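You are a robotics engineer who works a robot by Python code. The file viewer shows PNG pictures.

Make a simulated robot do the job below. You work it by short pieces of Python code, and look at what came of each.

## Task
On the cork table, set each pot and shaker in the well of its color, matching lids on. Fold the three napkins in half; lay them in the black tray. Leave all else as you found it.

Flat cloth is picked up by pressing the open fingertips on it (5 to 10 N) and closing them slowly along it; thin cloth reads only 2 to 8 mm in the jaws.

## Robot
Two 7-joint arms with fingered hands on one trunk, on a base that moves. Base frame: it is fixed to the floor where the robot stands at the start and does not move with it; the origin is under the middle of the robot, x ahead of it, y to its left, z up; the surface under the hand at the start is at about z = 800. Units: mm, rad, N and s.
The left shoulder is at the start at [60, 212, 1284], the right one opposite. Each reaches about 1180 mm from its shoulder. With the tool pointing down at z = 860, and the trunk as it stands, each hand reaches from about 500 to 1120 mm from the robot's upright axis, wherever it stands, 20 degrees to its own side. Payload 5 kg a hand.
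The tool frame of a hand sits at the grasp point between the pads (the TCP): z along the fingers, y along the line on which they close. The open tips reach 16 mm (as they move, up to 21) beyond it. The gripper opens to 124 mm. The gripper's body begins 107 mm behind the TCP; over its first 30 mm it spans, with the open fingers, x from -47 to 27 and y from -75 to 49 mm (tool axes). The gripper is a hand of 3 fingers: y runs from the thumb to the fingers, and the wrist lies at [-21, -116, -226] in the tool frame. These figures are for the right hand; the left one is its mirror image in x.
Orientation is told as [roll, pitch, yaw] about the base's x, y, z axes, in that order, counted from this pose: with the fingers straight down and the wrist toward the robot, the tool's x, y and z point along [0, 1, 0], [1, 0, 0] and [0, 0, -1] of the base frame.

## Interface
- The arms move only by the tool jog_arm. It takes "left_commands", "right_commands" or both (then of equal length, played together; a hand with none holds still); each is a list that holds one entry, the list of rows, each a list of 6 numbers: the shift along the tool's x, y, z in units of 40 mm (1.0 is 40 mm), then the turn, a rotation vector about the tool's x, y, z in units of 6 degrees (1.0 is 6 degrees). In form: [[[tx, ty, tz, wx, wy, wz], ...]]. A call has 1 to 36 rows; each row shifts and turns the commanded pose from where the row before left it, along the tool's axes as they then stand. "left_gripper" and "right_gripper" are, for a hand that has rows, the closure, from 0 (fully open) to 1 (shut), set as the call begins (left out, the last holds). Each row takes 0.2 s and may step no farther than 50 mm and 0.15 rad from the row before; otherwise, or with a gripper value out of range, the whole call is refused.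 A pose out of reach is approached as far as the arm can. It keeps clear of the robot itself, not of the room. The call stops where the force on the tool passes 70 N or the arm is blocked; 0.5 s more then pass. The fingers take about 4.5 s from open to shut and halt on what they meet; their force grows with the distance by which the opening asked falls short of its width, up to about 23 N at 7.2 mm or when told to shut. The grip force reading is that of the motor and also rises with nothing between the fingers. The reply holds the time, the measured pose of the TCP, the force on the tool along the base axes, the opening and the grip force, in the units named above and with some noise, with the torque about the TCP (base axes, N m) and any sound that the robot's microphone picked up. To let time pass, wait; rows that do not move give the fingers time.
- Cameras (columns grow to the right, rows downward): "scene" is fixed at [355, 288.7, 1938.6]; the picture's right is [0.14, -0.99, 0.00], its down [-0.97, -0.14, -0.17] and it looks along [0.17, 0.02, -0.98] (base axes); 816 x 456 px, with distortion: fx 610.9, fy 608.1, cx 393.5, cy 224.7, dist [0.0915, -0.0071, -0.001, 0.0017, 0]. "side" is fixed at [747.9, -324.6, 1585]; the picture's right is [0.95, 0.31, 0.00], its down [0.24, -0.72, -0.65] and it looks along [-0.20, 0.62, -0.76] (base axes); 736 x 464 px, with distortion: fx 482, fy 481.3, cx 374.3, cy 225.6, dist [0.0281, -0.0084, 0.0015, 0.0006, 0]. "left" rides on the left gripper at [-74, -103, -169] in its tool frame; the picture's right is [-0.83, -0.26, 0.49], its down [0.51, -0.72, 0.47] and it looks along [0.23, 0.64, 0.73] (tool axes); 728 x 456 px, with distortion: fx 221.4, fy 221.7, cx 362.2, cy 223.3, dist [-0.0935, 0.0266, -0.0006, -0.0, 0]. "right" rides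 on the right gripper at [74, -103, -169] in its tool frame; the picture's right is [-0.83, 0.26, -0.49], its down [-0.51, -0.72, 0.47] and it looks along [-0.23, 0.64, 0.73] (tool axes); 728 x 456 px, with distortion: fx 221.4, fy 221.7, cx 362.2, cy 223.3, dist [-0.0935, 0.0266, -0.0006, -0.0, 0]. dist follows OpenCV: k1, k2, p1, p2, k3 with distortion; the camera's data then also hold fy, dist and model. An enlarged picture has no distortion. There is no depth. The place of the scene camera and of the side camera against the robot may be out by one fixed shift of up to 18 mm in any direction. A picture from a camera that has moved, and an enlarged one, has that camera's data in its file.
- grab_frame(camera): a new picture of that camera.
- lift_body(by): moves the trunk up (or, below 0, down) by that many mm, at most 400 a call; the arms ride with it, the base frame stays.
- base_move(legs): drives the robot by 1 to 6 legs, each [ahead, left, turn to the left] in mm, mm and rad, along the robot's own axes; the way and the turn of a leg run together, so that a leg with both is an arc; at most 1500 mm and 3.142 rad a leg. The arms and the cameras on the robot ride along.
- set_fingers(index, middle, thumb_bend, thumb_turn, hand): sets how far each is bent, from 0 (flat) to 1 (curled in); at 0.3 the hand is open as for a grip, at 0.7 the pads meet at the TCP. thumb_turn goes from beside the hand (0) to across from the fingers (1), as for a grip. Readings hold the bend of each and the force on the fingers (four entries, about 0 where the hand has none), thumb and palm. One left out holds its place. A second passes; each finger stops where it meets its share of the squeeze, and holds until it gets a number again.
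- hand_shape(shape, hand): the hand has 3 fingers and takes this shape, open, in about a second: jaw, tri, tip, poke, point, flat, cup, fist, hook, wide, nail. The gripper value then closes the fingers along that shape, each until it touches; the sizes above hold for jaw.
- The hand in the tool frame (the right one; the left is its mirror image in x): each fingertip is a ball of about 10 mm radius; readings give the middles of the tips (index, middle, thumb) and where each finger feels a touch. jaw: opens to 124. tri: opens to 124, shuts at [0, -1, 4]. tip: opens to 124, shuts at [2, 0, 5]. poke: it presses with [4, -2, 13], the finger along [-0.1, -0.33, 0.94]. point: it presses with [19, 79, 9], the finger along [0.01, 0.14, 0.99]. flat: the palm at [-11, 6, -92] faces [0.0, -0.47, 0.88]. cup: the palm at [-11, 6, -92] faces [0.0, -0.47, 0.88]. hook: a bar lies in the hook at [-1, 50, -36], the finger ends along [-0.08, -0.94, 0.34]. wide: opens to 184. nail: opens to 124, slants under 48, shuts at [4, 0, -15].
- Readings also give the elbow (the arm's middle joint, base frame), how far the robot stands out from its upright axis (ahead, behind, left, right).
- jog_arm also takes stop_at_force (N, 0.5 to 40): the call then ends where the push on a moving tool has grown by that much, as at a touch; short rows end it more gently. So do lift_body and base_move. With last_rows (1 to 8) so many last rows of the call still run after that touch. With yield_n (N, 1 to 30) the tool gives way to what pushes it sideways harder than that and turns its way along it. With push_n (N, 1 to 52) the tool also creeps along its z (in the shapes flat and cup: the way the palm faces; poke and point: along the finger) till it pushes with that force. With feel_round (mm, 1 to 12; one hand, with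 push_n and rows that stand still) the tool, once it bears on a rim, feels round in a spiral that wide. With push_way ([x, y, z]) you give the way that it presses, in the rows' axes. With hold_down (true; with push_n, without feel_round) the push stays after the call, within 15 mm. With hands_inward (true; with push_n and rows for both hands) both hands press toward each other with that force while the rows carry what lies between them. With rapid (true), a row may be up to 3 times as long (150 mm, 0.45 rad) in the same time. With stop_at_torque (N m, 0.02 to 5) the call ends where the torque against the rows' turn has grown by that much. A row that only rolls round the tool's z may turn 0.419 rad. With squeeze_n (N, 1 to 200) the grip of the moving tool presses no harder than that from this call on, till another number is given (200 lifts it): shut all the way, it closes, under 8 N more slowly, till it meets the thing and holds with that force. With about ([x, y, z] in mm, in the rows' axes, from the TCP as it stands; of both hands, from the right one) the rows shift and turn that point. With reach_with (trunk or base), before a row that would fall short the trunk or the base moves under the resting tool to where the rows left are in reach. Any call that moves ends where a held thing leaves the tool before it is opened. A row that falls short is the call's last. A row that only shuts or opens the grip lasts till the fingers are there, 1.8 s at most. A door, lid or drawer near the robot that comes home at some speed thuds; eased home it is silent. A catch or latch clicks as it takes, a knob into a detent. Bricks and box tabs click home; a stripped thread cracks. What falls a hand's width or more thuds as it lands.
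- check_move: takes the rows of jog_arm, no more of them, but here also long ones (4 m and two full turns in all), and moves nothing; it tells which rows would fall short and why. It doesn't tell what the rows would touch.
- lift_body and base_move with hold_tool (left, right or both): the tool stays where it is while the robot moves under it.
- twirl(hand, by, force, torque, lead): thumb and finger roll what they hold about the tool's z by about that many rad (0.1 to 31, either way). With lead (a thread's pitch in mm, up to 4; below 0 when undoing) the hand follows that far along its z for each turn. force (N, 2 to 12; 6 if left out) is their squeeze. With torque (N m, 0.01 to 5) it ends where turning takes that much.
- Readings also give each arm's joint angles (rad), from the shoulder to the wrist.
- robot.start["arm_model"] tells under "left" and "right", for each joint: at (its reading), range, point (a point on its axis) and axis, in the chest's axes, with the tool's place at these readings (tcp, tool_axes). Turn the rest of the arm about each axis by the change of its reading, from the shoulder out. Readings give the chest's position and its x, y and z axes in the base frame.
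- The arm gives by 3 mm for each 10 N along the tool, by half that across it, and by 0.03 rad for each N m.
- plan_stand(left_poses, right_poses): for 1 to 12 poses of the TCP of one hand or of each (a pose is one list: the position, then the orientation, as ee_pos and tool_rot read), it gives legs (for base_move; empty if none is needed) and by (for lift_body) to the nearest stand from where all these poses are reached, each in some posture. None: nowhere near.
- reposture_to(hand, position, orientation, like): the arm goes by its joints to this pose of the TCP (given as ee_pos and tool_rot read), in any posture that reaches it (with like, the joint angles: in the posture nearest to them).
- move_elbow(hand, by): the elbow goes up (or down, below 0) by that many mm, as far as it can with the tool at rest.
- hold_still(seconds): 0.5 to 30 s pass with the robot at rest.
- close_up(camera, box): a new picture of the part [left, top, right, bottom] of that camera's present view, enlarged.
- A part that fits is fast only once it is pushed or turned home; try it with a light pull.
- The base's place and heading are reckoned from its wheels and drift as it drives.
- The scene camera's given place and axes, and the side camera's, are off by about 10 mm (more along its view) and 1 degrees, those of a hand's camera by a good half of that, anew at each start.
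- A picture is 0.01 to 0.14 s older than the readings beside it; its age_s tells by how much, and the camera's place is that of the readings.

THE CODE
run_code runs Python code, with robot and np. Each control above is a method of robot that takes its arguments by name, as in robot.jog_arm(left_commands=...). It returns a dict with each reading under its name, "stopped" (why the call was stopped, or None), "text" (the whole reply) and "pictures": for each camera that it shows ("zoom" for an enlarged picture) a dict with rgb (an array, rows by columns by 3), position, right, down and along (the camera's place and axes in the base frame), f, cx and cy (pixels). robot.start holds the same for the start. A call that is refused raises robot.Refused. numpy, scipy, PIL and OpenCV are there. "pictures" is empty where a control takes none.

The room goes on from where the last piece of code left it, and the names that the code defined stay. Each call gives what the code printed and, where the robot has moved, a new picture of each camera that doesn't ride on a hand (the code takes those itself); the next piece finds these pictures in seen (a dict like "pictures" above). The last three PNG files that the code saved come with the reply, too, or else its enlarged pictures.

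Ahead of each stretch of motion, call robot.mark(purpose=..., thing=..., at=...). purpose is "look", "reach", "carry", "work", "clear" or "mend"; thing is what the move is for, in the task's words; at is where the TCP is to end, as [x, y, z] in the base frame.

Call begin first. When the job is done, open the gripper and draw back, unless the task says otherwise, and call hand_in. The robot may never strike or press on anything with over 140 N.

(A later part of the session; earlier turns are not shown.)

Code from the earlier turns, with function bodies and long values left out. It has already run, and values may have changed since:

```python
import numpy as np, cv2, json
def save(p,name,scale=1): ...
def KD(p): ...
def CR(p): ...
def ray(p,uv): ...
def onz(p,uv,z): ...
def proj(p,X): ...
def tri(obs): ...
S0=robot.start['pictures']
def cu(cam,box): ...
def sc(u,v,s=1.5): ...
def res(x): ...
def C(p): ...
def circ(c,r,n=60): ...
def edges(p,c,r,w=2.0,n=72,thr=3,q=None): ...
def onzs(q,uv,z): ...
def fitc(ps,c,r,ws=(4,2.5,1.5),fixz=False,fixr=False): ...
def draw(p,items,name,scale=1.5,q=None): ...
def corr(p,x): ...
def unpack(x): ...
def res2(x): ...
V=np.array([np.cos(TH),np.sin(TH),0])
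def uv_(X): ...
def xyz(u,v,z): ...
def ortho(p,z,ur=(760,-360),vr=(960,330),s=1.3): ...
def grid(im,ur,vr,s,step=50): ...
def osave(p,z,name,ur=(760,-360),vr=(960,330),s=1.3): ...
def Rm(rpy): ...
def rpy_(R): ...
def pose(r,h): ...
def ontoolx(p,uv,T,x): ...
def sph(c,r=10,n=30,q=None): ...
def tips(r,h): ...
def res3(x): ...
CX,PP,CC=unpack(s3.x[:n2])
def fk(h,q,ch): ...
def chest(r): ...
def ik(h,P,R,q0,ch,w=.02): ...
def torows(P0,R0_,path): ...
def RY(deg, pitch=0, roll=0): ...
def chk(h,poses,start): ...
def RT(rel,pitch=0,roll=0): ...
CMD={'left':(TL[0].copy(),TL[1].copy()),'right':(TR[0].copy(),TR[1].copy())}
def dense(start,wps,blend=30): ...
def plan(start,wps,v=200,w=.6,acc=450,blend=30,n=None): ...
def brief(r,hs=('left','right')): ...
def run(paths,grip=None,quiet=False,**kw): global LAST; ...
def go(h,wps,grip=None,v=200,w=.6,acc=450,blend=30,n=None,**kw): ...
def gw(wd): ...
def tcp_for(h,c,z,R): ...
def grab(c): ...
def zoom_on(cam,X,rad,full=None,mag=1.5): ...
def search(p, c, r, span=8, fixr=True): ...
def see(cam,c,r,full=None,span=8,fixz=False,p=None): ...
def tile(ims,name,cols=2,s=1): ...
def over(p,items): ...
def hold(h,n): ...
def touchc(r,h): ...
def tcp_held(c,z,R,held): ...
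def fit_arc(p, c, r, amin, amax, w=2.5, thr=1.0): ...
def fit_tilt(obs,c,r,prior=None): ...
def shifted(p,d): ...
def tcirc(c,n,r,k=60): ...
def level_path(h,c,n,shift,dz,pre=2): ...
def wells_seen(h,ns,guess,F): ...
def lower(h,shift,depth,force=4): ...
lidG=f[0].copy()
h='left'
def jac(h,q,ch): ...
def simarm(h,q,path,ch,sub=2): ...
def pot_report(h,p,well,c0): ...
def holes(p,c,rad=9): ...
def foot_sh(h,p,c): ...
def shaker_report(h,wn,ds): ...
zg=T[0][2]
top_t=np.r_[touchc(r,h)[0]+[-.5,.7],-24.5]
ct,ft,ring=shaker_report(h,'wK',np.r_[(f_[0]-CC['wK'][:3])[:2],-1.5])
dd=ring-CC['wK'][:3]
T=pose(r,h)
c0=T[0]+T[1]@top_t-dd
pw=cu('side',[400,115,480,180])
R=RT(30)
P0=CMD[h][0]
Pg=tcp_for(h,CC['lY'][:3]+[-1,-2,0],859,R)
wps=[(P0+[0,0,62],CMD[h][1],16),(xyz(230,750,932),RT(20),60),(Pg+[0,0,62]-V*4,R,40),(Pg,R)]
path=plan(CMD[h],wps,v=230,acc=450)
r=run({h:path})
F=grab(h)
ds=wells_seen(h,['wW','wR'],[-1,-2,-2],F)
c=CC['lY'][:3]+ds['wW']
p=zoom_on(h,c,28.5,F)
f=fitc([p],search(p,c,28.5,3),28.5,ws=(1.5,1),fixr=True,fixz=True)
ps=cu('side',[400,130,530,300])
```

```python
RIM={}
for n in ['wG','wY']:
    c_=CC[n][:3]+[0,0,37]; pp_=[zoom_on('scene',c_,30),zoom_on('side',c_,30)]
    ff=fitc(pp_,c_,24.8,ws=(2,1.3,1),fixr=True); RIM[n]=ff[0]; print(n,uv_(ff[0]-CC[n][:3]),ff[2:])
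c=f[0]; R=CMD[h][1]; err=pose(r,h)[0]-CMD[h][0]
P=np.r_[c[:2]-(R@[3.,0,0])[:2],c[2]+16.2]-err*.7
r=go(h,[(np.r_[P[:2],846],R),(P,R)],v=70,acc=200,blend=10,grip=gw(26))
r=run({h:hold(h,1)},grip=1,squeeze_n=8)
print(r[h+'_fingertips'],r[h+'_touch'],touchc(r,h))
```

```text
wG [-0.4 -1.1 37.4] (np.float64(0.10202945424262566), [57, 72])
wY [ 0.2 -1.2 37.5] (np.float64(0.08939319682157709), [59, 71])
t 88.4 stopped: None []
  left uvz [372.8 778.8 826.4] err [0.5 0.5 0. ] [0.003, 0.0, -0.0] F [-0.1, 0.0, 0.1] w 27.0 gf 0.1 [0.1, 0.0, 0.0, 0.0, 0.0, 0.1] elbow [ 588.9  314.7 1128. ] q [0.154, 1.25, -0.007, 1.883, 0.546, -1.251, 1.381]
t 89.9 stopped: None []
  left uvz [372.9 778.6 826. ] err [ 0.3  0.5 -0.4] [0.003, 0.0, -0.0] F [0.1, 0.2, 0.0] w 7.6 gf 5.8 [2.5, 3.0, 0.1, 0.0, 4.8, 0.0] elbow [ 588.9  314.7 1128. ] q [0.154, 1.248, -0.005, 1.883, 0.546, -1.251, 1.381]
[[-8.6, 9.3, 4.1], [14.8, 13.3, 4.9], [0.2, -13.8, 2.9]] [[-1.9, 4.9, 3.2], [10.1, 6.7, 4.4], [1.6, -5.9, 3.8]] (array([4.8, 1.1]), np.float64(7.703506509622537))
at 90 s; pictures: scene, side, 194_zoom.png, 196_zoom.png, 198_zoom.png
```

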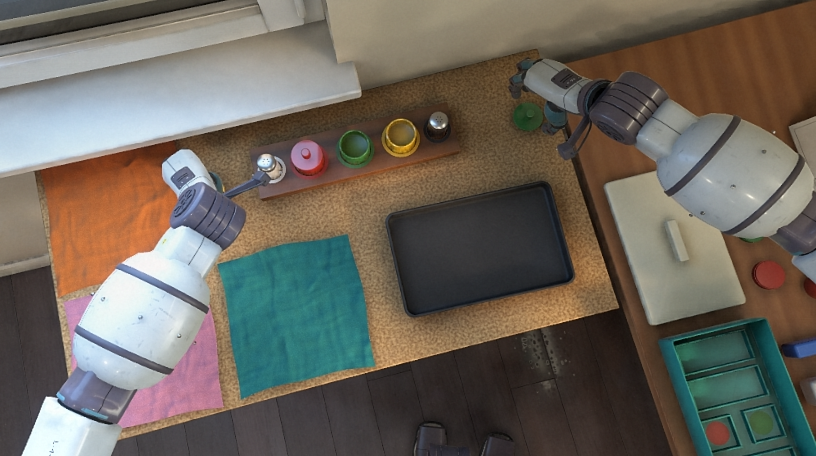

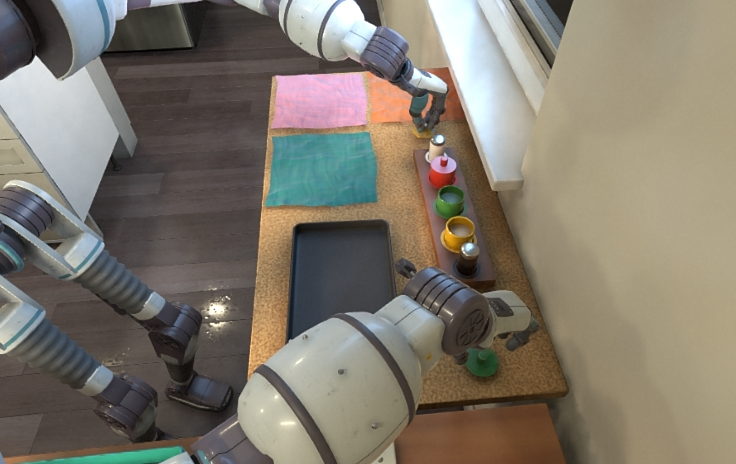

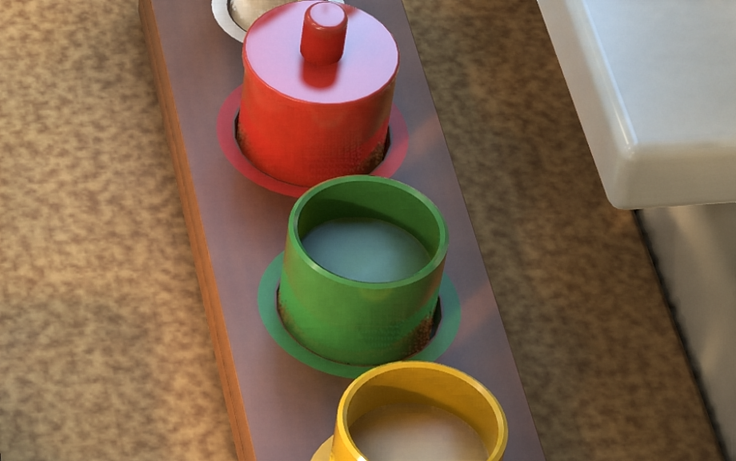

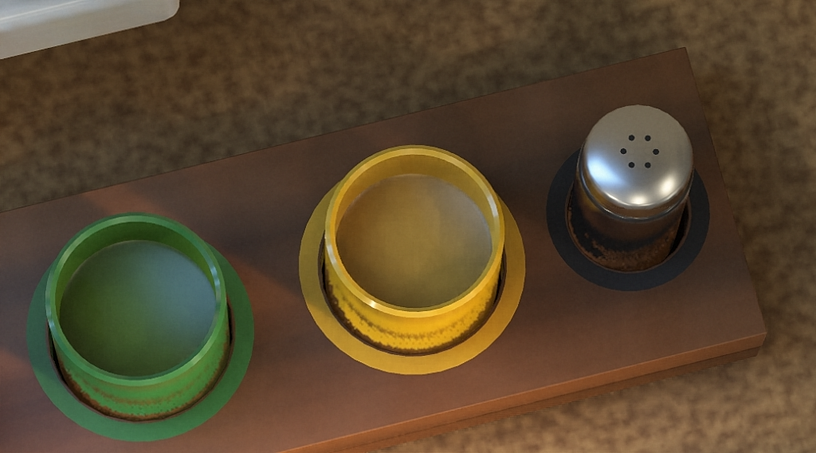

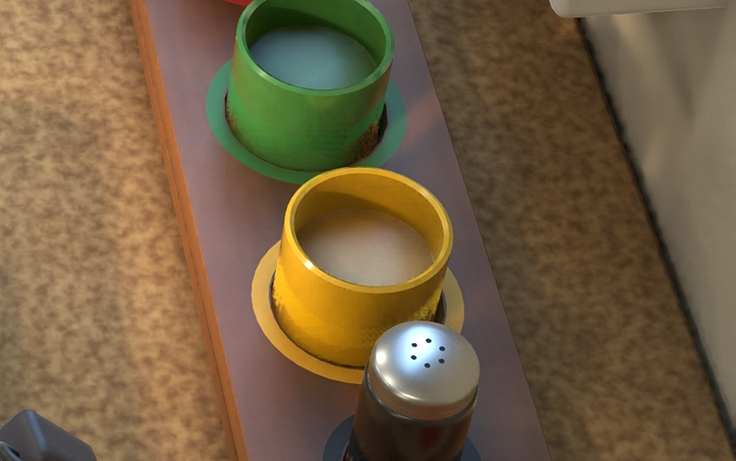

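```python
held=np.r_[touchc(r,h)[0]+[-.3,0],16.2]
R=RT(-12); P0=CMD[h][0]; Ph=tcp_held(RIM['wY']+[2,-6.3,0],867.8-2+16.2+17,R,held)
wps=[(np.r_[P0[:2],925]-V*12,CMD[h][1],40),(xyz(70,748,926),RT(-8),50),(np.r_[Ph[:2],922],R,16),(Ph,R)]
path=plan(CMD[h],wps,v=210,acc=400); print(len(path),chk(h,path+[(Ph-[0,0,16],R)],CMD[h])['text'])
robot.mark(purpose='carry',thing='yellow lid',at=[float(Ph[0]),float(Ph[1]),886.])
r=run({h:path}); print(r[h+'_touch'],touchc(r,h))
T=pose(r,h);F=grab(h)
p_,f_=see(h,CC['wK'][:3]+[2,-6,-2],26.2,F,span=3); dd=f_[0]-CC['wK'][:3]; print(dd,f_[2:])
p=zoom_on(h,RIM['wY']+dd+[0,0,8],36,F,mag=1.5)
lid=T[0]+T[1]@np.r_[touchc(r,h)[0]+[-.3,0],17]
print('lid-pot',uv_(lid-dd-RIM['wY']))
ps=zoom_on('side',RIM['wY']+[0,0,10],35); pc=zoom_on('scene',RIM['wY']+[0,0,10],35)
it=[circ(lid-dd,28.5,40),circ(RIM['wY'],24.8,40)]
ph=shifted(p,dd)
save(over(ph,it),'a.png',1.7); save(over(ps,it),'b.png',1.5); save(over(pc,it),'c.png',1.2)
```

```text
15 every row is in reach
left fingertips at the last pose, as now bent (base frame): [[732.0, 295.0, 878.0], [731.0, 319.0, 877.0], [708.0, 299.0, 879.0]]
t 93.5 stopped: None []
  left uvz [ -6.  782.  898.5] err [ 0.1  0.2 -0.5] [0.004, -0.001, 0.003] F [0.2, -0.1, -0.1] w 6.1 gf 8.1 [3.2, 5.0, 0.0, 0.0, 6.6, 0.0] elbow [ 403.8  452.1 1006. ] q [0.925, 0.82, -0.557, 1.957, 0.51, -1.457, 0.838]
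[[-1.2, 5.2, 3.7], [11.1, 7.6, 4.3], [3.0, -6.9, 2.7]] (array([6. , 0.9]), np.float64(8.388228074459747))
[ 1.8 -6.5 -1.9] (np.float64(0.04666058368405146), [62])
lid-pot [ 1.5  0.5 15.4]
at 93 s; pictures: scene, side, a.png, b.png, c.png
```

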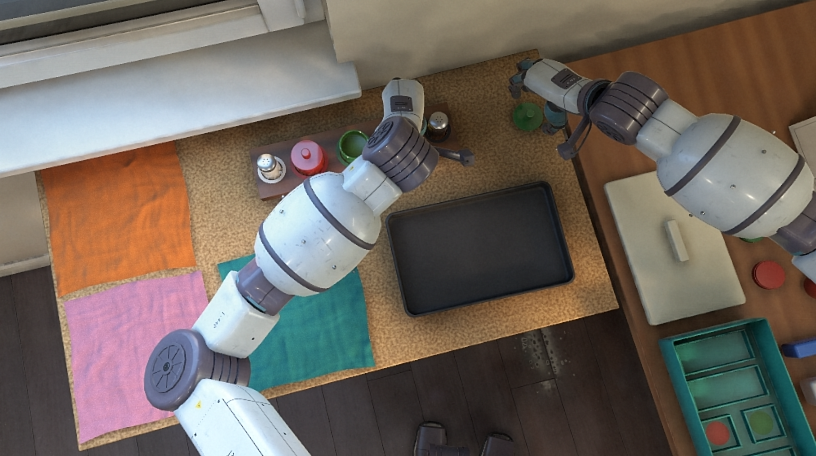

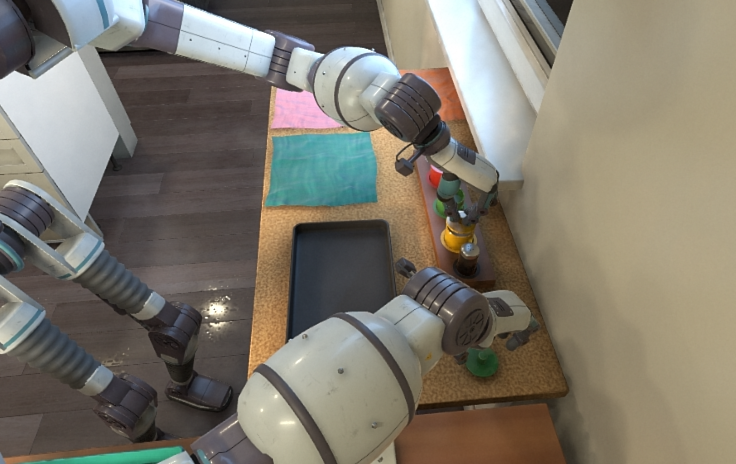

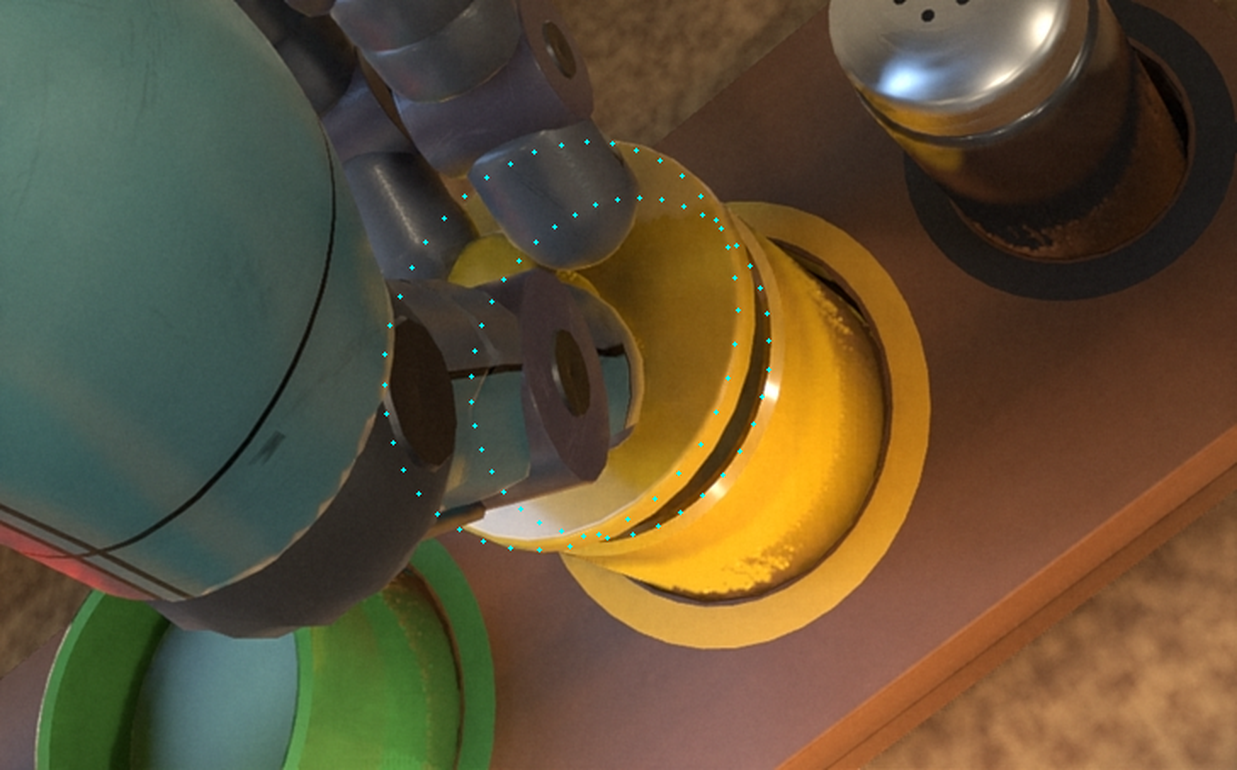

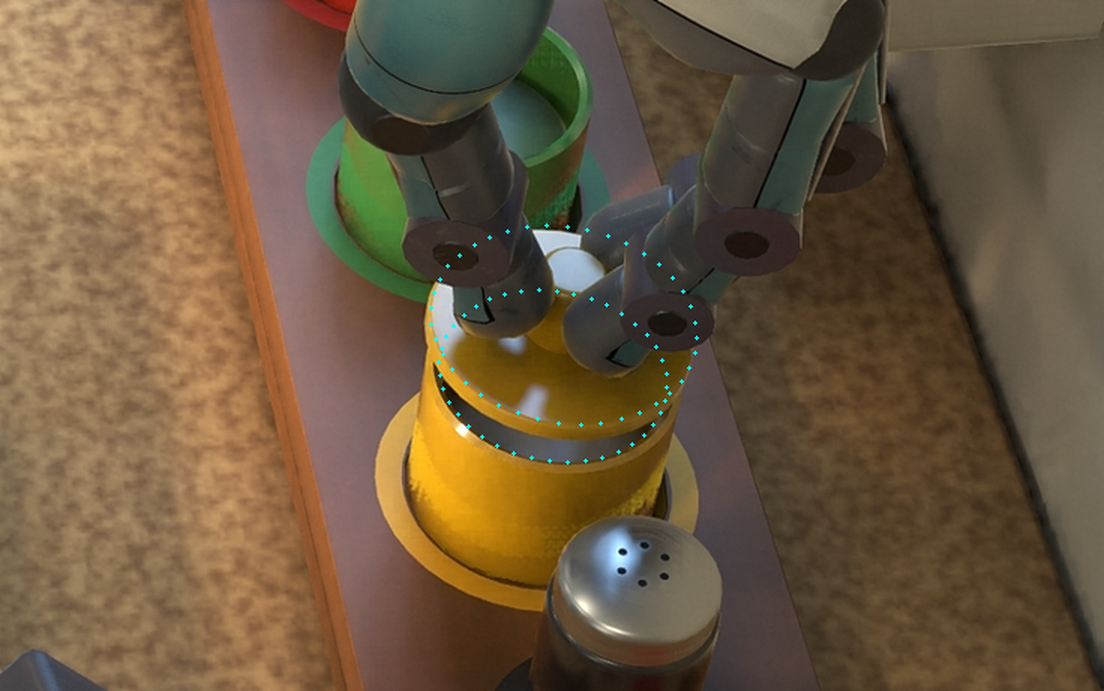

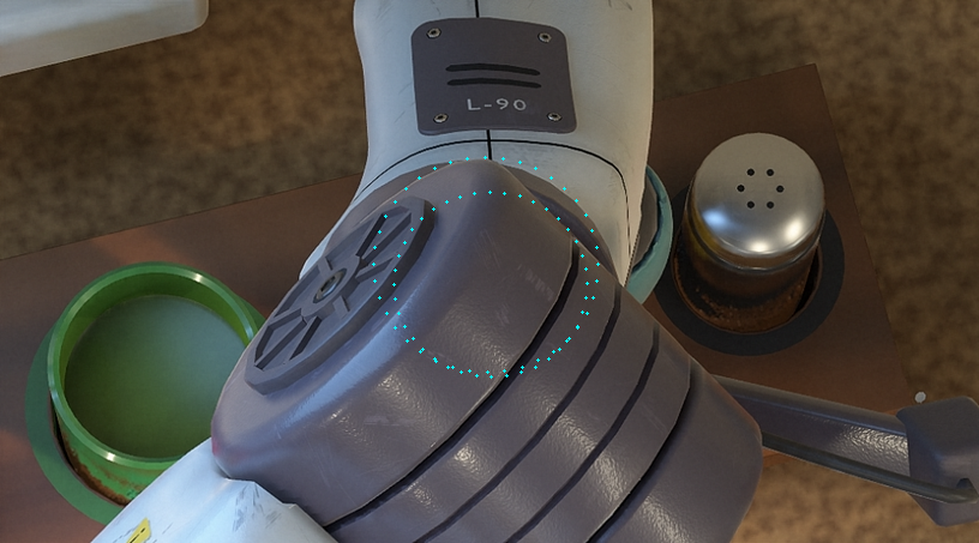

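```python
def S(l,s): return [sc(*a,s) for a in l]
top=S([(620,141),(660,152),(695,177),(720,208),(736,255),(740,310),(734,360),(716,410),(690,453),(655,492),(610,521),(565,537),(520,540),(480,532)],1.7)
low=S([(745,260),(754,305),(750,360),(733,412),(705,458),(668,498),(625,529),(580,547),(535,552),(490,543)],1.7)
t2=S([(434,288),(429,315),(436,352),(460,385),(500,411),(550,424),(600,424),(645,411),(675,388),(692,358),(535,229),(575,233)],1.5)
l2=S([(426,335),(437,370),(465,400),(505,425),(555,438),(600,438),(645,425),(678,400)],1.5)
c_,n_,e_=fit_tilt([(ph,top,0),(ph,low,-3.2),(ps,t2,0),(ps,l2,-3.2)],lid-dd,28.5)
print(uv_(c_-RIM['wY']),np.degrees(uv_(n_))[:2],e_,T[1].T@(c_+dd-T[0]))
print('pot in hand cam',uv_(fit_arc(ph,RIM['wY'],24.8,-30,60,w=1.2)[0]-RIM['wY']))
it=[tcirc(c_,n_,28.5)]; tile([over(x,it) for x in (ph,ps)],'a.png')
```

```text
[ 0.1 -0.  15.7] [-0.4  3.2] 0.33424741177112693 [ 4.3  0.7 16.6]
pot in hand cam [-0.7  0.4  0. ]
at 93 s; pictures: a.png
```

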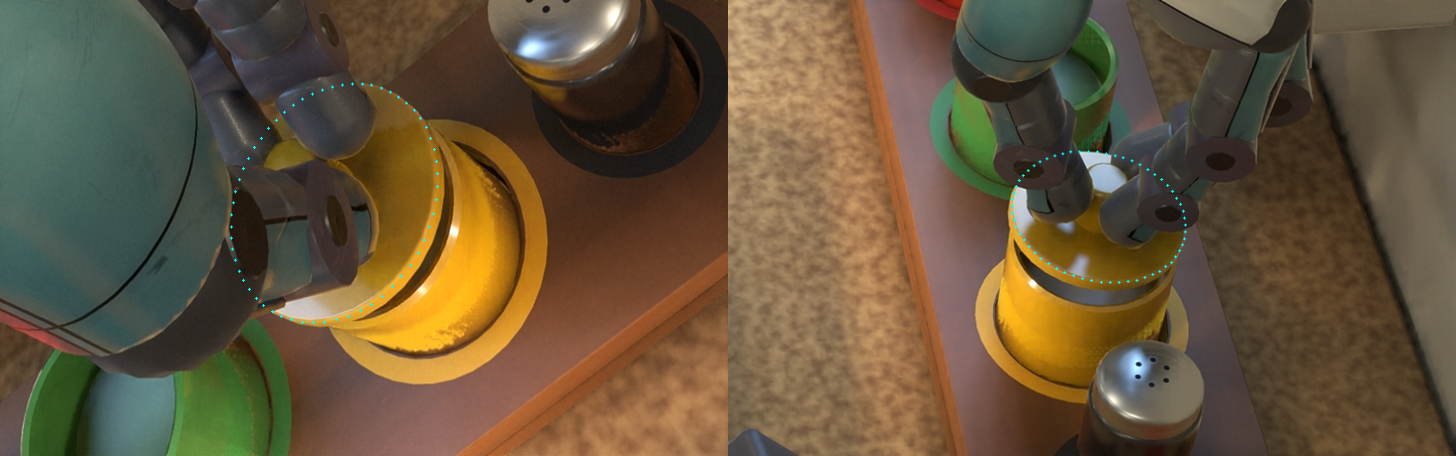

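```python
path=level_path(h,c_+dd,n_,xyz(-.4,.2,0),[.5,2,4.5,7,9,11,13,15,16.5,18])
z0=pose(r,h)[0][2]
r=run({h:path},stop_at_force=5)
print('down',z0-pose(r,h)[0][2],r[h+'_touch'],r[h+'_torque'])
F=grab(h);p=zoom_on(h,RIM['wY']+dd+[0,0,3],36,F,mag=1.5); ps=zoom_on('side',RIM['wY']+[0,0,10],35)
tile([over(x,[circ(RIM['wY']+[0,0,3.3],28.5,30)]) for x in (shifted(p,dd),ps)]+[p['rgb'],ps['rgb']],'a.png')
```

```text
t 96.1 stopped: stopped in row 10 (left hand): the force on the tool changed by as much as was asked; the commanded pose now lies on the row's line, as far along as the tool got []
  left uvz [ -5.7 781.6 885.6] err [0.2 0.8 4.7] [0.004, 0.0, 0.001] F [0.1, 0.1, 0.8] w 6.5 gf 8.3 [3.7, 5.9, 0.1, 0.0, 7.1, 0.0] elbow [409.4 441.4 999.1] q [0.885, 0.824, -0.56, 1.974, 0.44, -1.405, 0.86]
down 12.899999999999977 [[-1.5, 5.4, 4.4], [11.1, 6.7, 3.4], [3.3, -4.7, 2.8]] [-0.01, 0.01, -0.01]
at 96 s; pictures: scene, side, a.png
```

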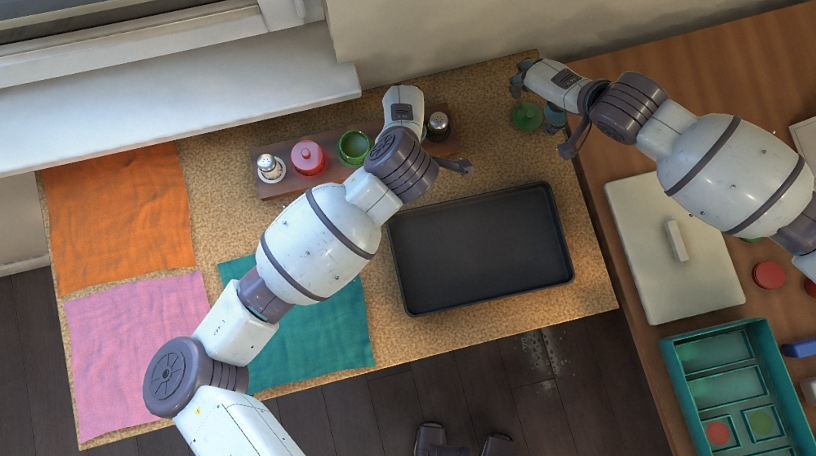

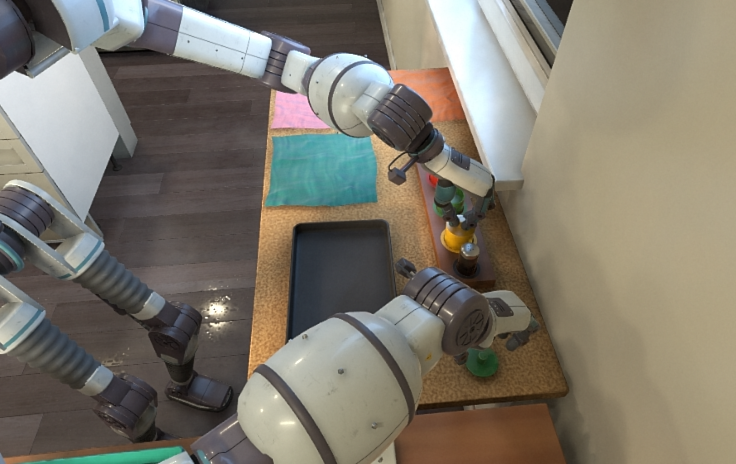

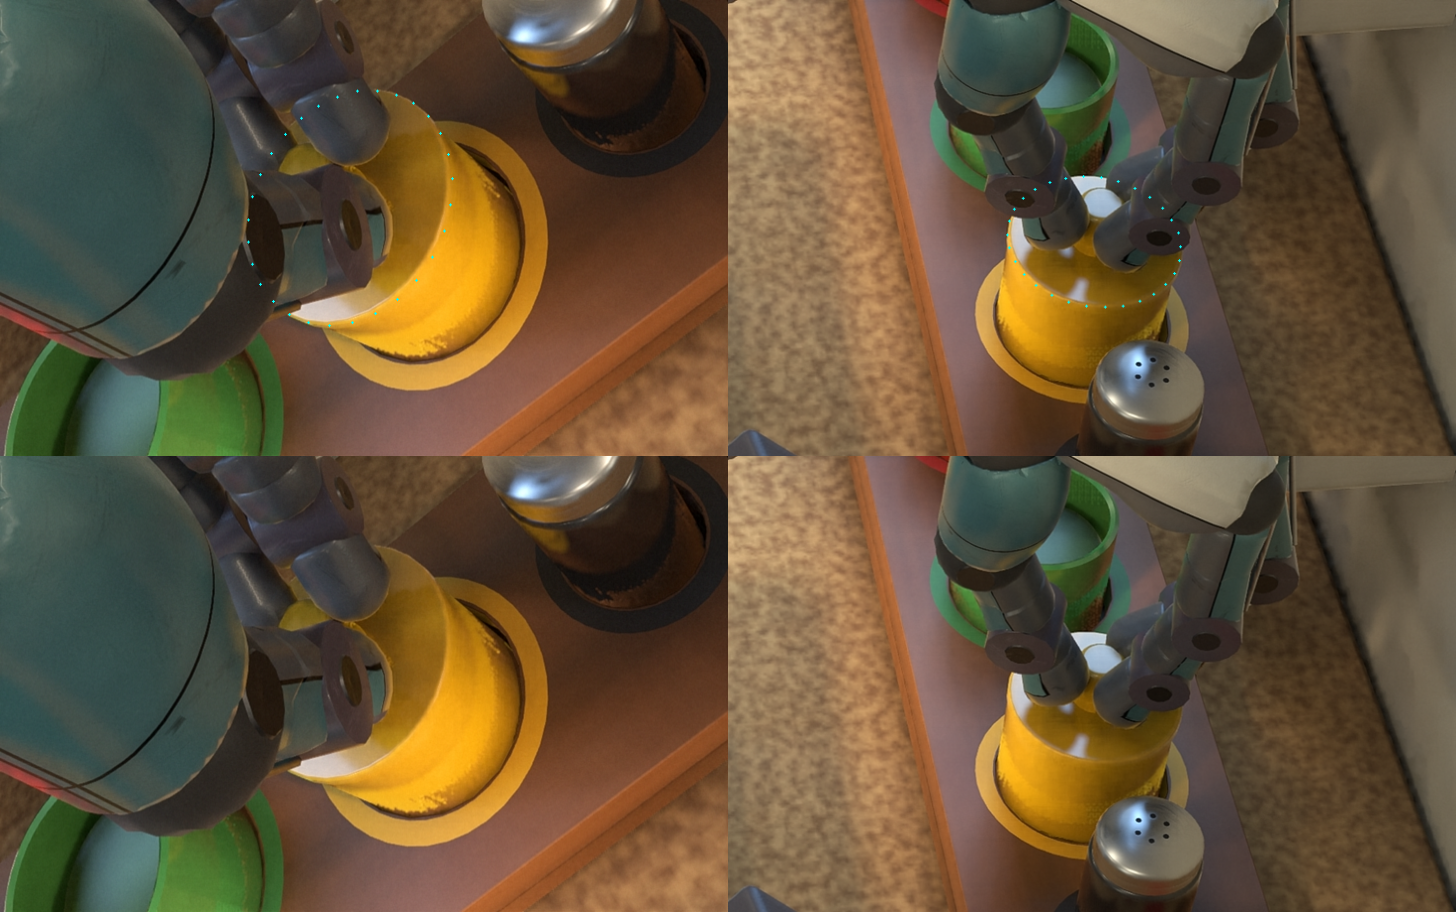

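```python
def pl(u,v,z,rel=0,pitch=0): return [float(a) for a in np.r_[xyz(u,v,z),rpy_(RT(rel,pitch))]]
HW=100
sets={'teal':[(271,515,815)],'pink':[(552,515,815)],'orange':[(552,770,815)],'tray':[(-82,620,960),(-82,480,825)]}
for combo in (['teal','tray'],['pink','tray'],['orange','tray'],['teal','pink','orange','tray'],['pink','orange']):
    ps_=[a for k in combo for a in sets[k]]
    rr=robot.plan_stand(left_poses=[pl(u+HW,v,z) for u,v,z in ps_],right_poses=[pl(u-HW,v,z) for u,v,z in ps_]); print(combo,rr['text'])
print(r['robot x, y, heading'],r['stands out'],r['chest position'])
print('feet',[uv_(onz(C(S0['scene']),sc(*a,1.8),50)) for a in [(772,762),(895,782)]])
```

```text
['teal', 'tray'] legs: [[0.0, 75.0, 0.0]]
by: 0.0
['pink', 'tray'] legs: [[0.0, 225.0, 0.0]]
by: 0.0
['orange', 'tray'] legs: [[75.0, 375.0, 0.0]]
by: 0.0
['teal', 'pink', 'orange', 'tray'] legs: [[-150.0, 150.0, 0.0], [0.0, 0.0, 0.524]]
by: -300.0
['pink', 'orange'] legs: [[150.0, 300.0, 0.0]]
by: 0.0
[4.2, -1.2, 0.002] [890.0, 260.0, 650.0, 460.0] [41.3, 0.2, 1293.1]
feet [array([ 64.7, 148.5,  50. ]), array([-122.1,   69. ,   50. ])]
at 96 s; pictures: scene, side
```

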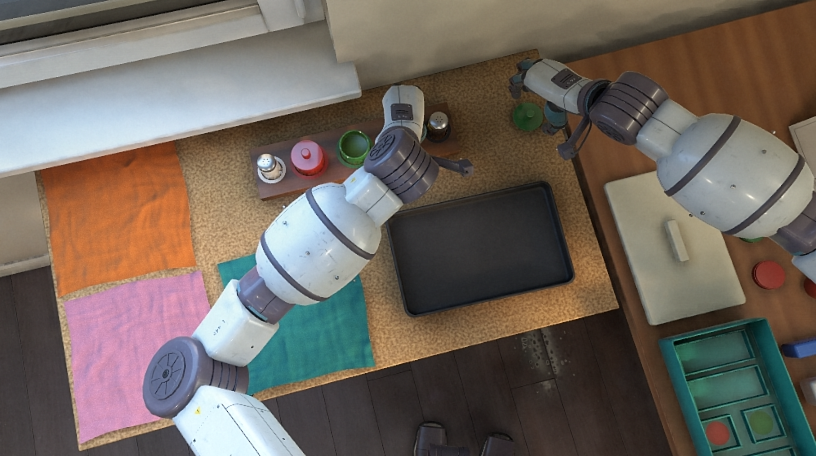

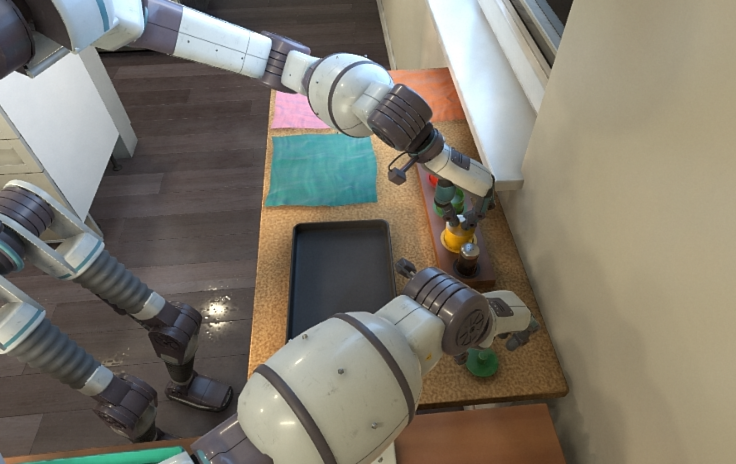

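```python
P0,R_=CMD[h]; Pe=xyz(368,600,930)
path=plan(CMD[h],[(P0+[0,0,36],R_,14),(xyz(120,690,935),RT(-10),80),(Pe,RT(-8))],v=230,acc=450); print(len(path),chk(h,path,CMD[h])['text'])
robot.mark(purpose='clear',thing='yellow lid',at=[float(a) for a in Pe])
r=run({h:hold(h,1)},grip=gw(24))
r=run({h:path},grip=gw(44))
h='right'; F=grab(h); c=lidG; p=zoom_on(h,c,28.5,F); f=fitc([p],c,28.5,ws=(1.5,1),fixr=True,fixz=True); print(f[0]-c)
c=f[0]; R=CMD[h][1]; err=pose(r,h)[0]-CMD[h][0]
P=np.r_[c[:2]-(R@[-4.,0,0])[:2],c[2]+16.4]-err*.7
robot.mark(purpose='reach',thing='green lid',at=[float(a) for a in P])
r=go(h,[(np.r_[P[:2],847],R),(P,R)],v=70,acc=200,blend=10,grip=gw(26))
r=run({h:hold(h,1)},grip=1,squeeze_n=8)
print(r[h+'_fingertips'],r[h+'_touch'],touchc(r,h))
ps=cu('side',[400,130,530,300]);ps['cam']='side'; save(ps,'b.png',1.5)
```

```text
13 every row is in reach
left fingertips at the last pose, as now bent (base frame): [[417.0, 567.0, 925.0], [415.0, 592.0, 924.0], [395.0, 569.0, 926.0]]
t 97.4 stopped: None []
  left uvz [ -5.7 781.6 885.3] err [ 0.   0.  -0.3] [0.003, 0.002, 0.001] F [-0.1, 0.2, 0.1] w 24.3 gf 0.2 [0.0, 0.0, 0.0, 0.0, 0.0, 0.1] elbow [410.  440.5 999. ] q [0.883, 0.824, -0.56, 1.972, 0.44, -1.403, 0.86]
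t 101.4 stopped: None []
  left uvz [367.6 599.9 929.5] err [ 0.  -0.4 -0.5] [-0.0, 0.001, -0.002] F [0.1, 0.4, -0.1] w 41.0 gf 0.0 [0.0, 0.1, 0.1, 0.0, 0.1, 0.0] elbow [ 582.8  267.6 1495.1] q [0.682, 2.1, -1.075, 2.306, 0.319, -0.408, 1.716]
[-0.1 -0.1 -0. ]
t 102.8 stopped: None []
  right uvz [-242.5  774.   827.7] err [-0.1 -0.6 -0.5] [0.002, -0.002, -0.004] F [-0.5, 0.2, 0.1] w 25.5 gf 0.0 [0.0, 0.0, 0.0, 0.0, 0.1, 0.1] elbow [-527.7  295.3 1112.9] q [1.574, 0.41, -1.471, 1.431, 0.998, -0.843, 0.368]
t 104.5 stopped: None []
  right uvz [-242.4  773.8  827.5] err [-0.3 -0.6 -0.7] [0.002, -0.002, -0.004] F [-0.4, 0.2, 0.2] w 7.2 gf 4.8 [3.4, 2.0, 0.0, 0.0, 4.5, 0.0] elbow [-528.4  295.1 1113.1] q [1.574, 0.41, -1.471, 1.431, 0.998, -0.843, 0.368]
[[8.8, 10.8, 5.4], [-15.2, 9.1, 3.4], [0.1, -16.1, 3.6]] [[3.5, 6.2, 4.7], [-8.1, 5.4, 3.6], [-1.0, -8.1, 3.3]] (array([-1.9,  0. ]), np.float64(8.192084083474038))
at 104 s; pictures: scene, side, b.png
```

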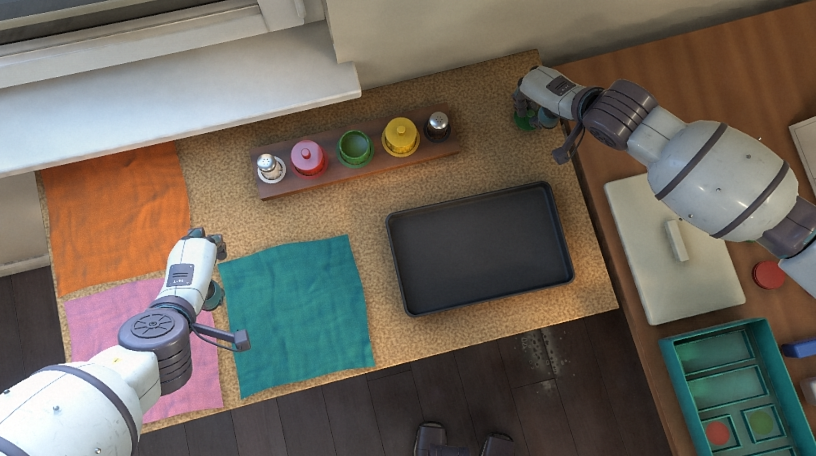

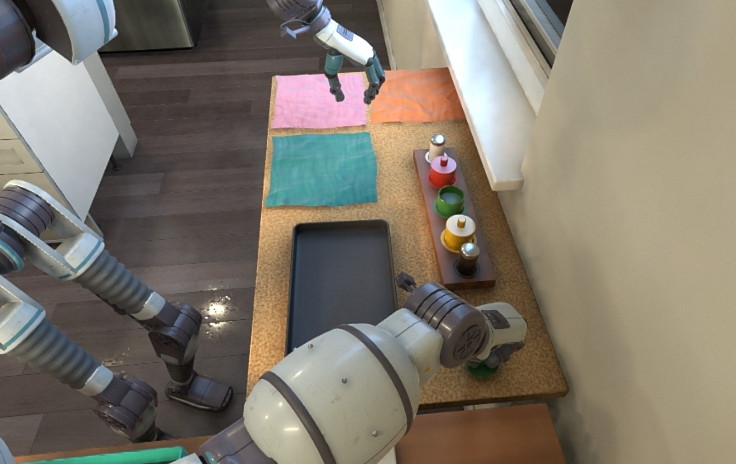

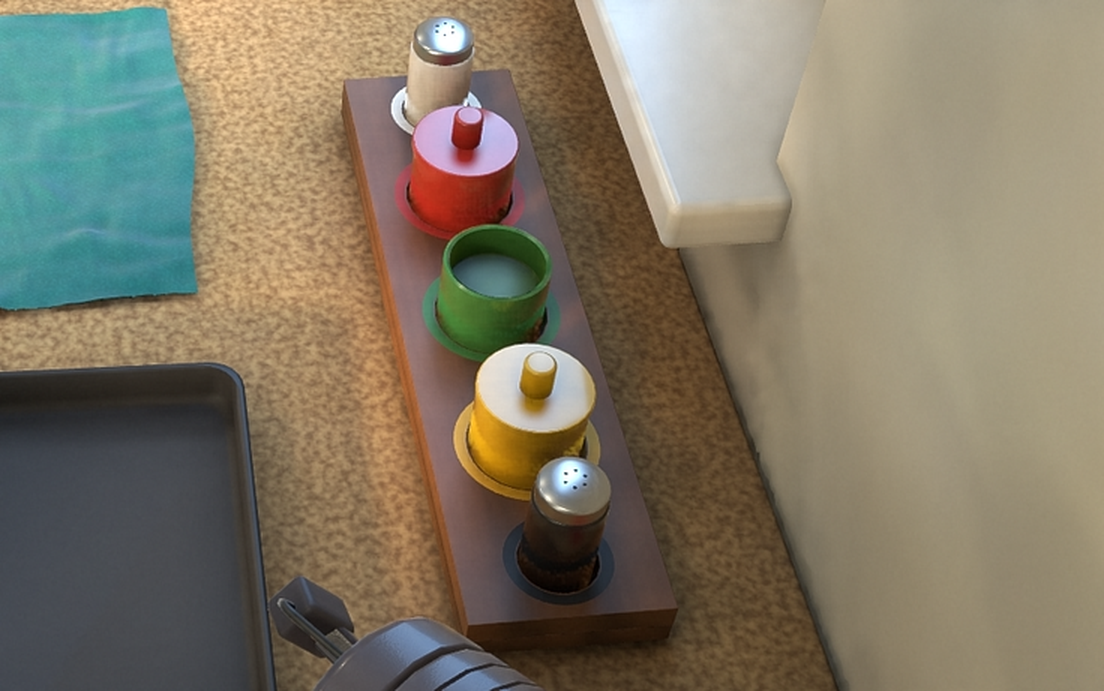

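```python
held=np.r_[touchc(r,h)[0]+[-2.,0],16.4]
R=RT(65); P0=CMD[h][0]; Ph=tcp_held(RIM['wG']+[-1.3,4.5,0],868+16.4+17,R,held)
wps=[(np.r_[P0[:2],928],RT(24),45),(xyz(10,765,930),RT(60),50),(np.r_[Ph[:2],926],R,16),(Ph,R)]
path=plan(CMD[h],wps,v=210,w=.66,acc=400); print(len(path),chk(h,path+[(Ph-[0,0,16],R)],CMD[h])['text'])
robot.mark(purpose='carry',thing='green lid',at=[float(Ph[0]),float(Ph[1]),888.])
r=run({h:path}); print(r[h+'_touch'],touchc(r,h))
T=pose(r,h);F=grab(h)
ds=wells_seen(h,['wY','wR'],[-1.3,4.5,0],F); dd=(ds['wY']+ds['wR'])/2
p=zoom_on(h,RIM['wG']+dd+[0,0,8],36,F,mag=1.5)
lid=T[0]+T[1]@np.r_[touchc(r,h)[0]+[-1.5,-1],17]
print('lid-pot',uv_(lid-dd-RIM['wG']))
ps=zoom_on('side',RIM['wG']+[0,0,10],35); pc=zoom_on('scene',RIM['wG']+[0,0,10],35)
it=[circ(lid-dd,28.5,24),circ(RIM['wG'],24.8,24)]
ph=shifted(p,dd)
save(over(ph,it),'a.png',1.7); save(over(ps,it),'b.png',1.5); save(over(pc,it),'c.png',1.5)
```

```text
14 every row is in reach
right fingertips at the last pose, as now bent (base frame): [[672.0, 410.0, 880.0], [696.0, 407.0, 881.0], [680.0, 383.0, 882.0]]
t 106.1 stopped: stopped in row 5 (right hand): the held thing left the tool; the commanded pose is now the measured one []
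  right uvz [-203.4  772.2  926.5] err [ 110.1 -282.3   25.1] [0.003, 0.001, -0.636] F [-0.4, -0.1, -0.1] w 0.0 gf 8.3 [0.0, 0.0, 0.0, 0.0, 0.0, 0.0] elbow [-529.   316.4 1162.7] q [1.691, 0.393, -1.445, 1.496, 1.175, -0.932, 0.23]
Traceback (most recent call last):
  File "code54", line 7, in <module>
    r=run({h:path}); print(r[h+'_touch'],touchc(r,h))
                           ~^^^^^^^^^^^^
KeyError: 'right_touch'
at 106 s; pictures: scene, side
```

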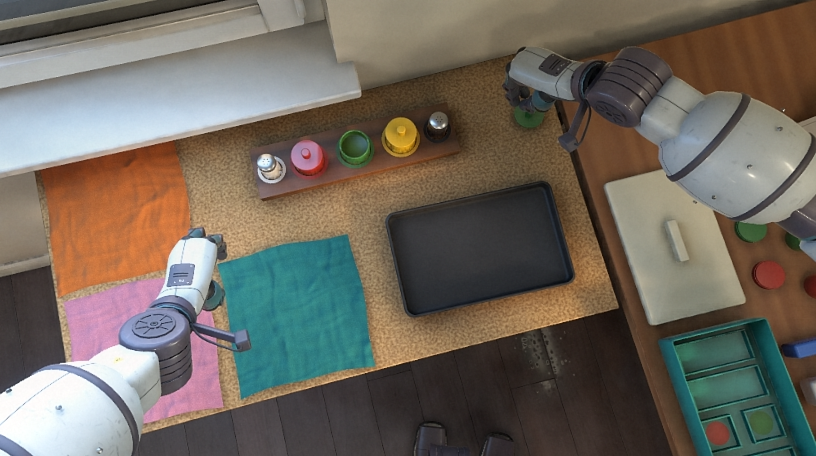

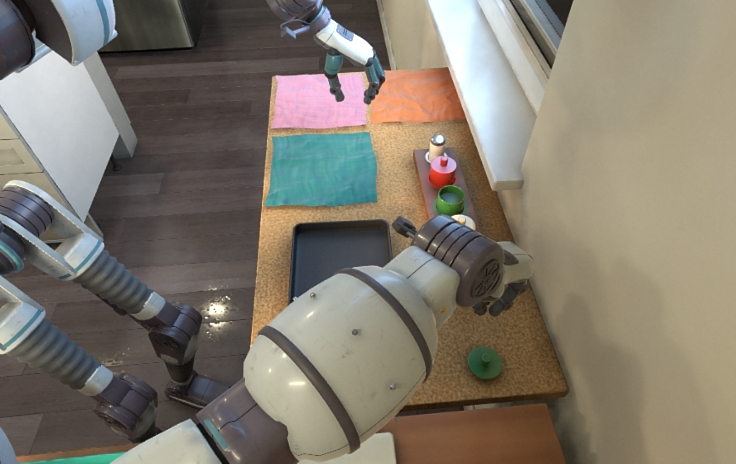

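```python
print(r['text'])
F=grab(h); c=CC['lG'][:3]+[2,0,0]
pp_=[zoom_on('side',c,35),zoom_on('scene',c,35),zoom_on(h,c,35,F)]
c_=search(pp_[0],c,28.5,9); ff=fitc(pp_[:2],c_,28.5,ws=(1.6,1.2,1),fixr=True); print(ff,uv_(ff[0]-CC['lG'][:3]))
tile([over(x,[circ(ff[0],28.5,30)]) for x in pp_]+[F['rgb']],'a.png')
```

```text
t: 106.1
left_ee_pos: [407.1, 572.4, 929.7]
left_tool_rot: [0.0, 0.001, 0.262]
left_wrist_force: [0.1, 0.1, 0.1]
left_torque: [-0.02, 0.02, -0.01]
left_grip_width: 41.0
left_gripper_force: 0.0
left_shape: jaw
left_bend: [0.56, 0.56, 0.57, 1.0]
left_finger forces: [0.0, 0.1, 0.0, 0.0, 0.0, 0.0]
left_fingertips: [[-9.0, 31.7, 5.0], [15.8, 32.2, 4.5], [0.2, -32.8, 4.1]]
left_joint angles: [0.668, 2.103, -1.065, 2.306, 0.309, -0.407, 1.731]
left_elbow: [18.9, 639.9, 1498.1]
right_ee_pos: [790.0, 116.3, 926.5]
right_tool_rot: [0.002, -0.002, 0.902]
right_wrist_force: [-0.4, -0.1, -0.1]
right_torque: [0.02, -0.06, -0.03]
right_grip_width: 0.0
right_gripper_force: 8.3
right_shape: jaw
right_bend: [0.7, 0.71, 0.7, 1.0]
right_finger forces: [0.0, 0.0, 0.0, 0.0, 0.0, 0.0]
right_fingertips: [[7.5, 6.7, 5.8], [-15.7, 5.4, 4.0], [-0.2, -9.7, 2.7]]
right_joint angles: [1.691, 0.393, -1.445, 1.496, 1.175, -0.932, 0.23]
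right_elbow: [498.8, -362.1, 1162.7]
right joints allow a turn about the tool's z of: [3.142, -2.094]
trunk travel left (down, up): [-475.0, 88.0]
robot x, y, heading: [4.2, -1.3, 0.002]
stands out: [850.0, 260.0, 720.0, 450.0]
chest position: [41.3, -1.1, 1292.5]
chest axes: [[0.9209, 0.0001, -0.3898], [0.0002, 1.0, 0.0007], [0.3898, -0.0007, 0.9209]]
stopped in row 5 (right hand): the held thing left the tool; the commanded pose is now the measured one
(array([814. ,  74.5, 813. ]), np.float64(28.50148313582982), np.float64(0.10569812193983985), [70, 48]) [-4.1  5.3 -0.2]
at 106 s; pictures: a.png
```

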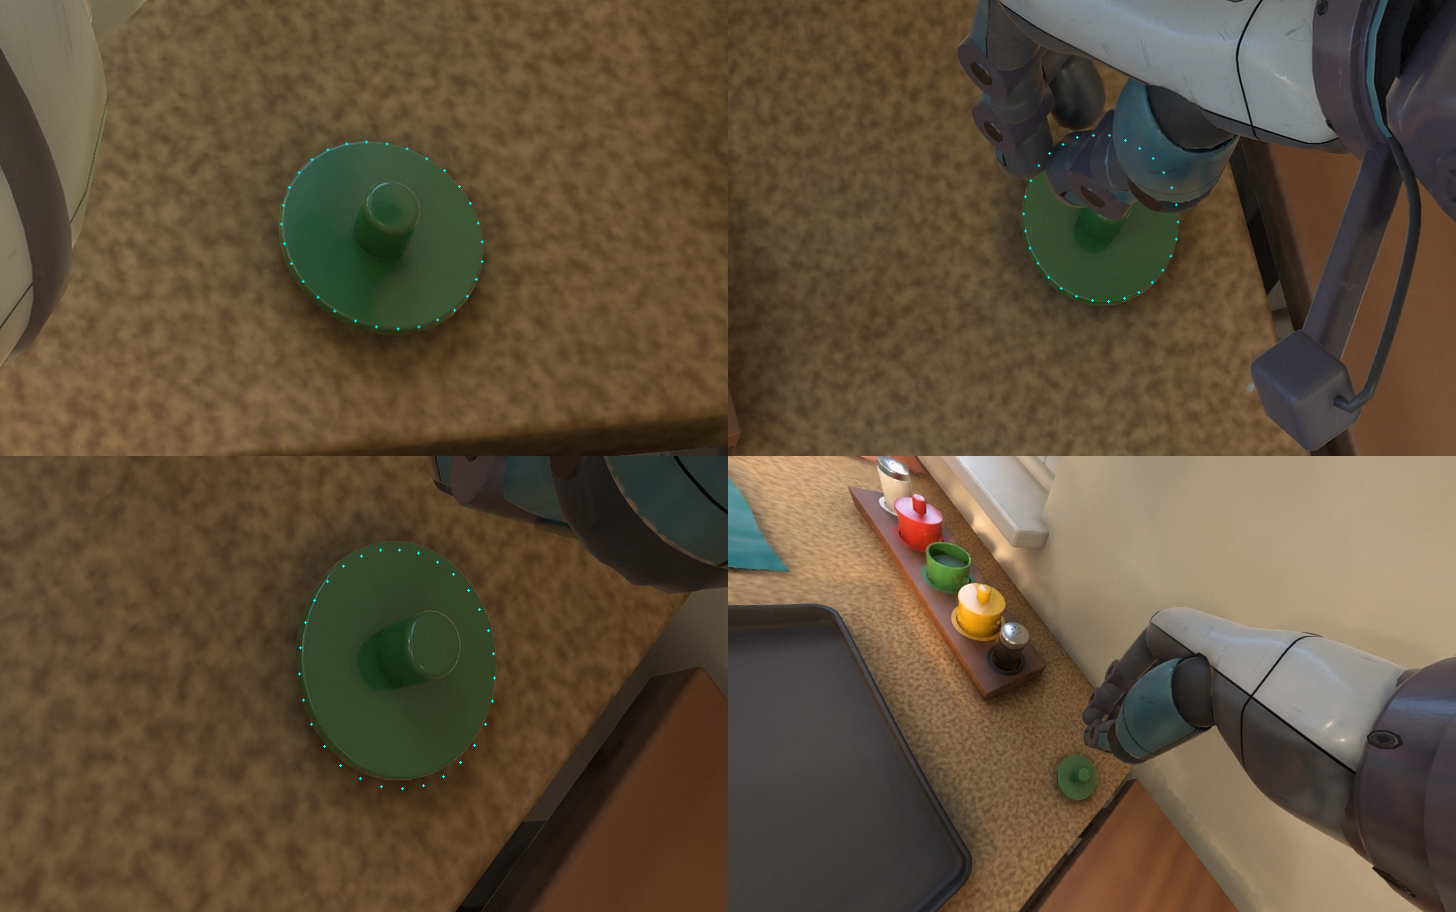

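```python
f=fitc([pp_[2]],search(pp_[2],ff[0]+[1.5,2.5,-1.7],28.5,3),28.5,ws=(1.5,1),fixr=True,fixz=True); print(f,f[0]-ff[0]); c=f[0]
CMD[h]=pose(r,h)
R=RT(28); Pg=np.r_[c[:2]-(R@[2.,0,0])[:2],850]
robot.mark(purpose='mend',thing='green lid',at=[float(Pg[0]),float(Pg[1]),826.])
r=robot.hand_shape(shape='tip',hand=h); LAST=r; print(r[h+'_fingertips'],r[h+'_grip_width'])
r=go(h,[(Pg+[0,0,28],R),(Pg,R)],v=50,acc=150,grip=gw(28),blend=25,n=17)
print(r[h+'_fingertips'],r[h+'_bend'])
F=grab(h); p=zoom_on(h,c+[0,0,15],36,F); f=fitc([p],c,28.5,ws=(1.8,1.2,1),fixr=True,fixz=True); print(f[0]-c,f[2:])
ps=zoom_on('side',c+[0,0,35],55)
tile([over(p,[circ(f[0],28.5,30),circ(f[0]+[0,0,16.5],7.4,20)]+[sph(t,q=C(p)) for t in tips(r,h)]),ps['rgb']],'a.png')
```

```text
(array([816.1,  76.3, 811.3]), np.float64(28.500735189920924), np.float64(0.167032801755175), [72]) [ 2.1  1.9 -1.7]
[[1.1, 66.5, 5.7], [-13.8, -6.9, -52.0], [-0.2, -70.7, 2.5]] 114.4
t 110.8 stopped: None []
  right uvz [-251.8  781.2  850. ] err [-0.4  0.3  0. ] [0.003, 0.0, 0.002] F [-0.4, 0.0, 0.3] w 30.4 gf 0.0 [0.0, 0.0, 0.1, 0.0, 0.0, 0.0] elbow [-530.7  300.5 1129. ] q [1.611, 0.412, -1.459, 1.382, 1.196, -0.831, 0.099]
[[1.8, 23.4, 5.3], [-13.1, -4.1, -57.2], [-1.0, -24.1, 2.6]] [0.6, 0.93, 0.6, 1.0]
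[ 0.1  1.  -0. ] (np.float64(0.21405769109465744), [62])
at 111 s; pictures: scene, side, a.png
```

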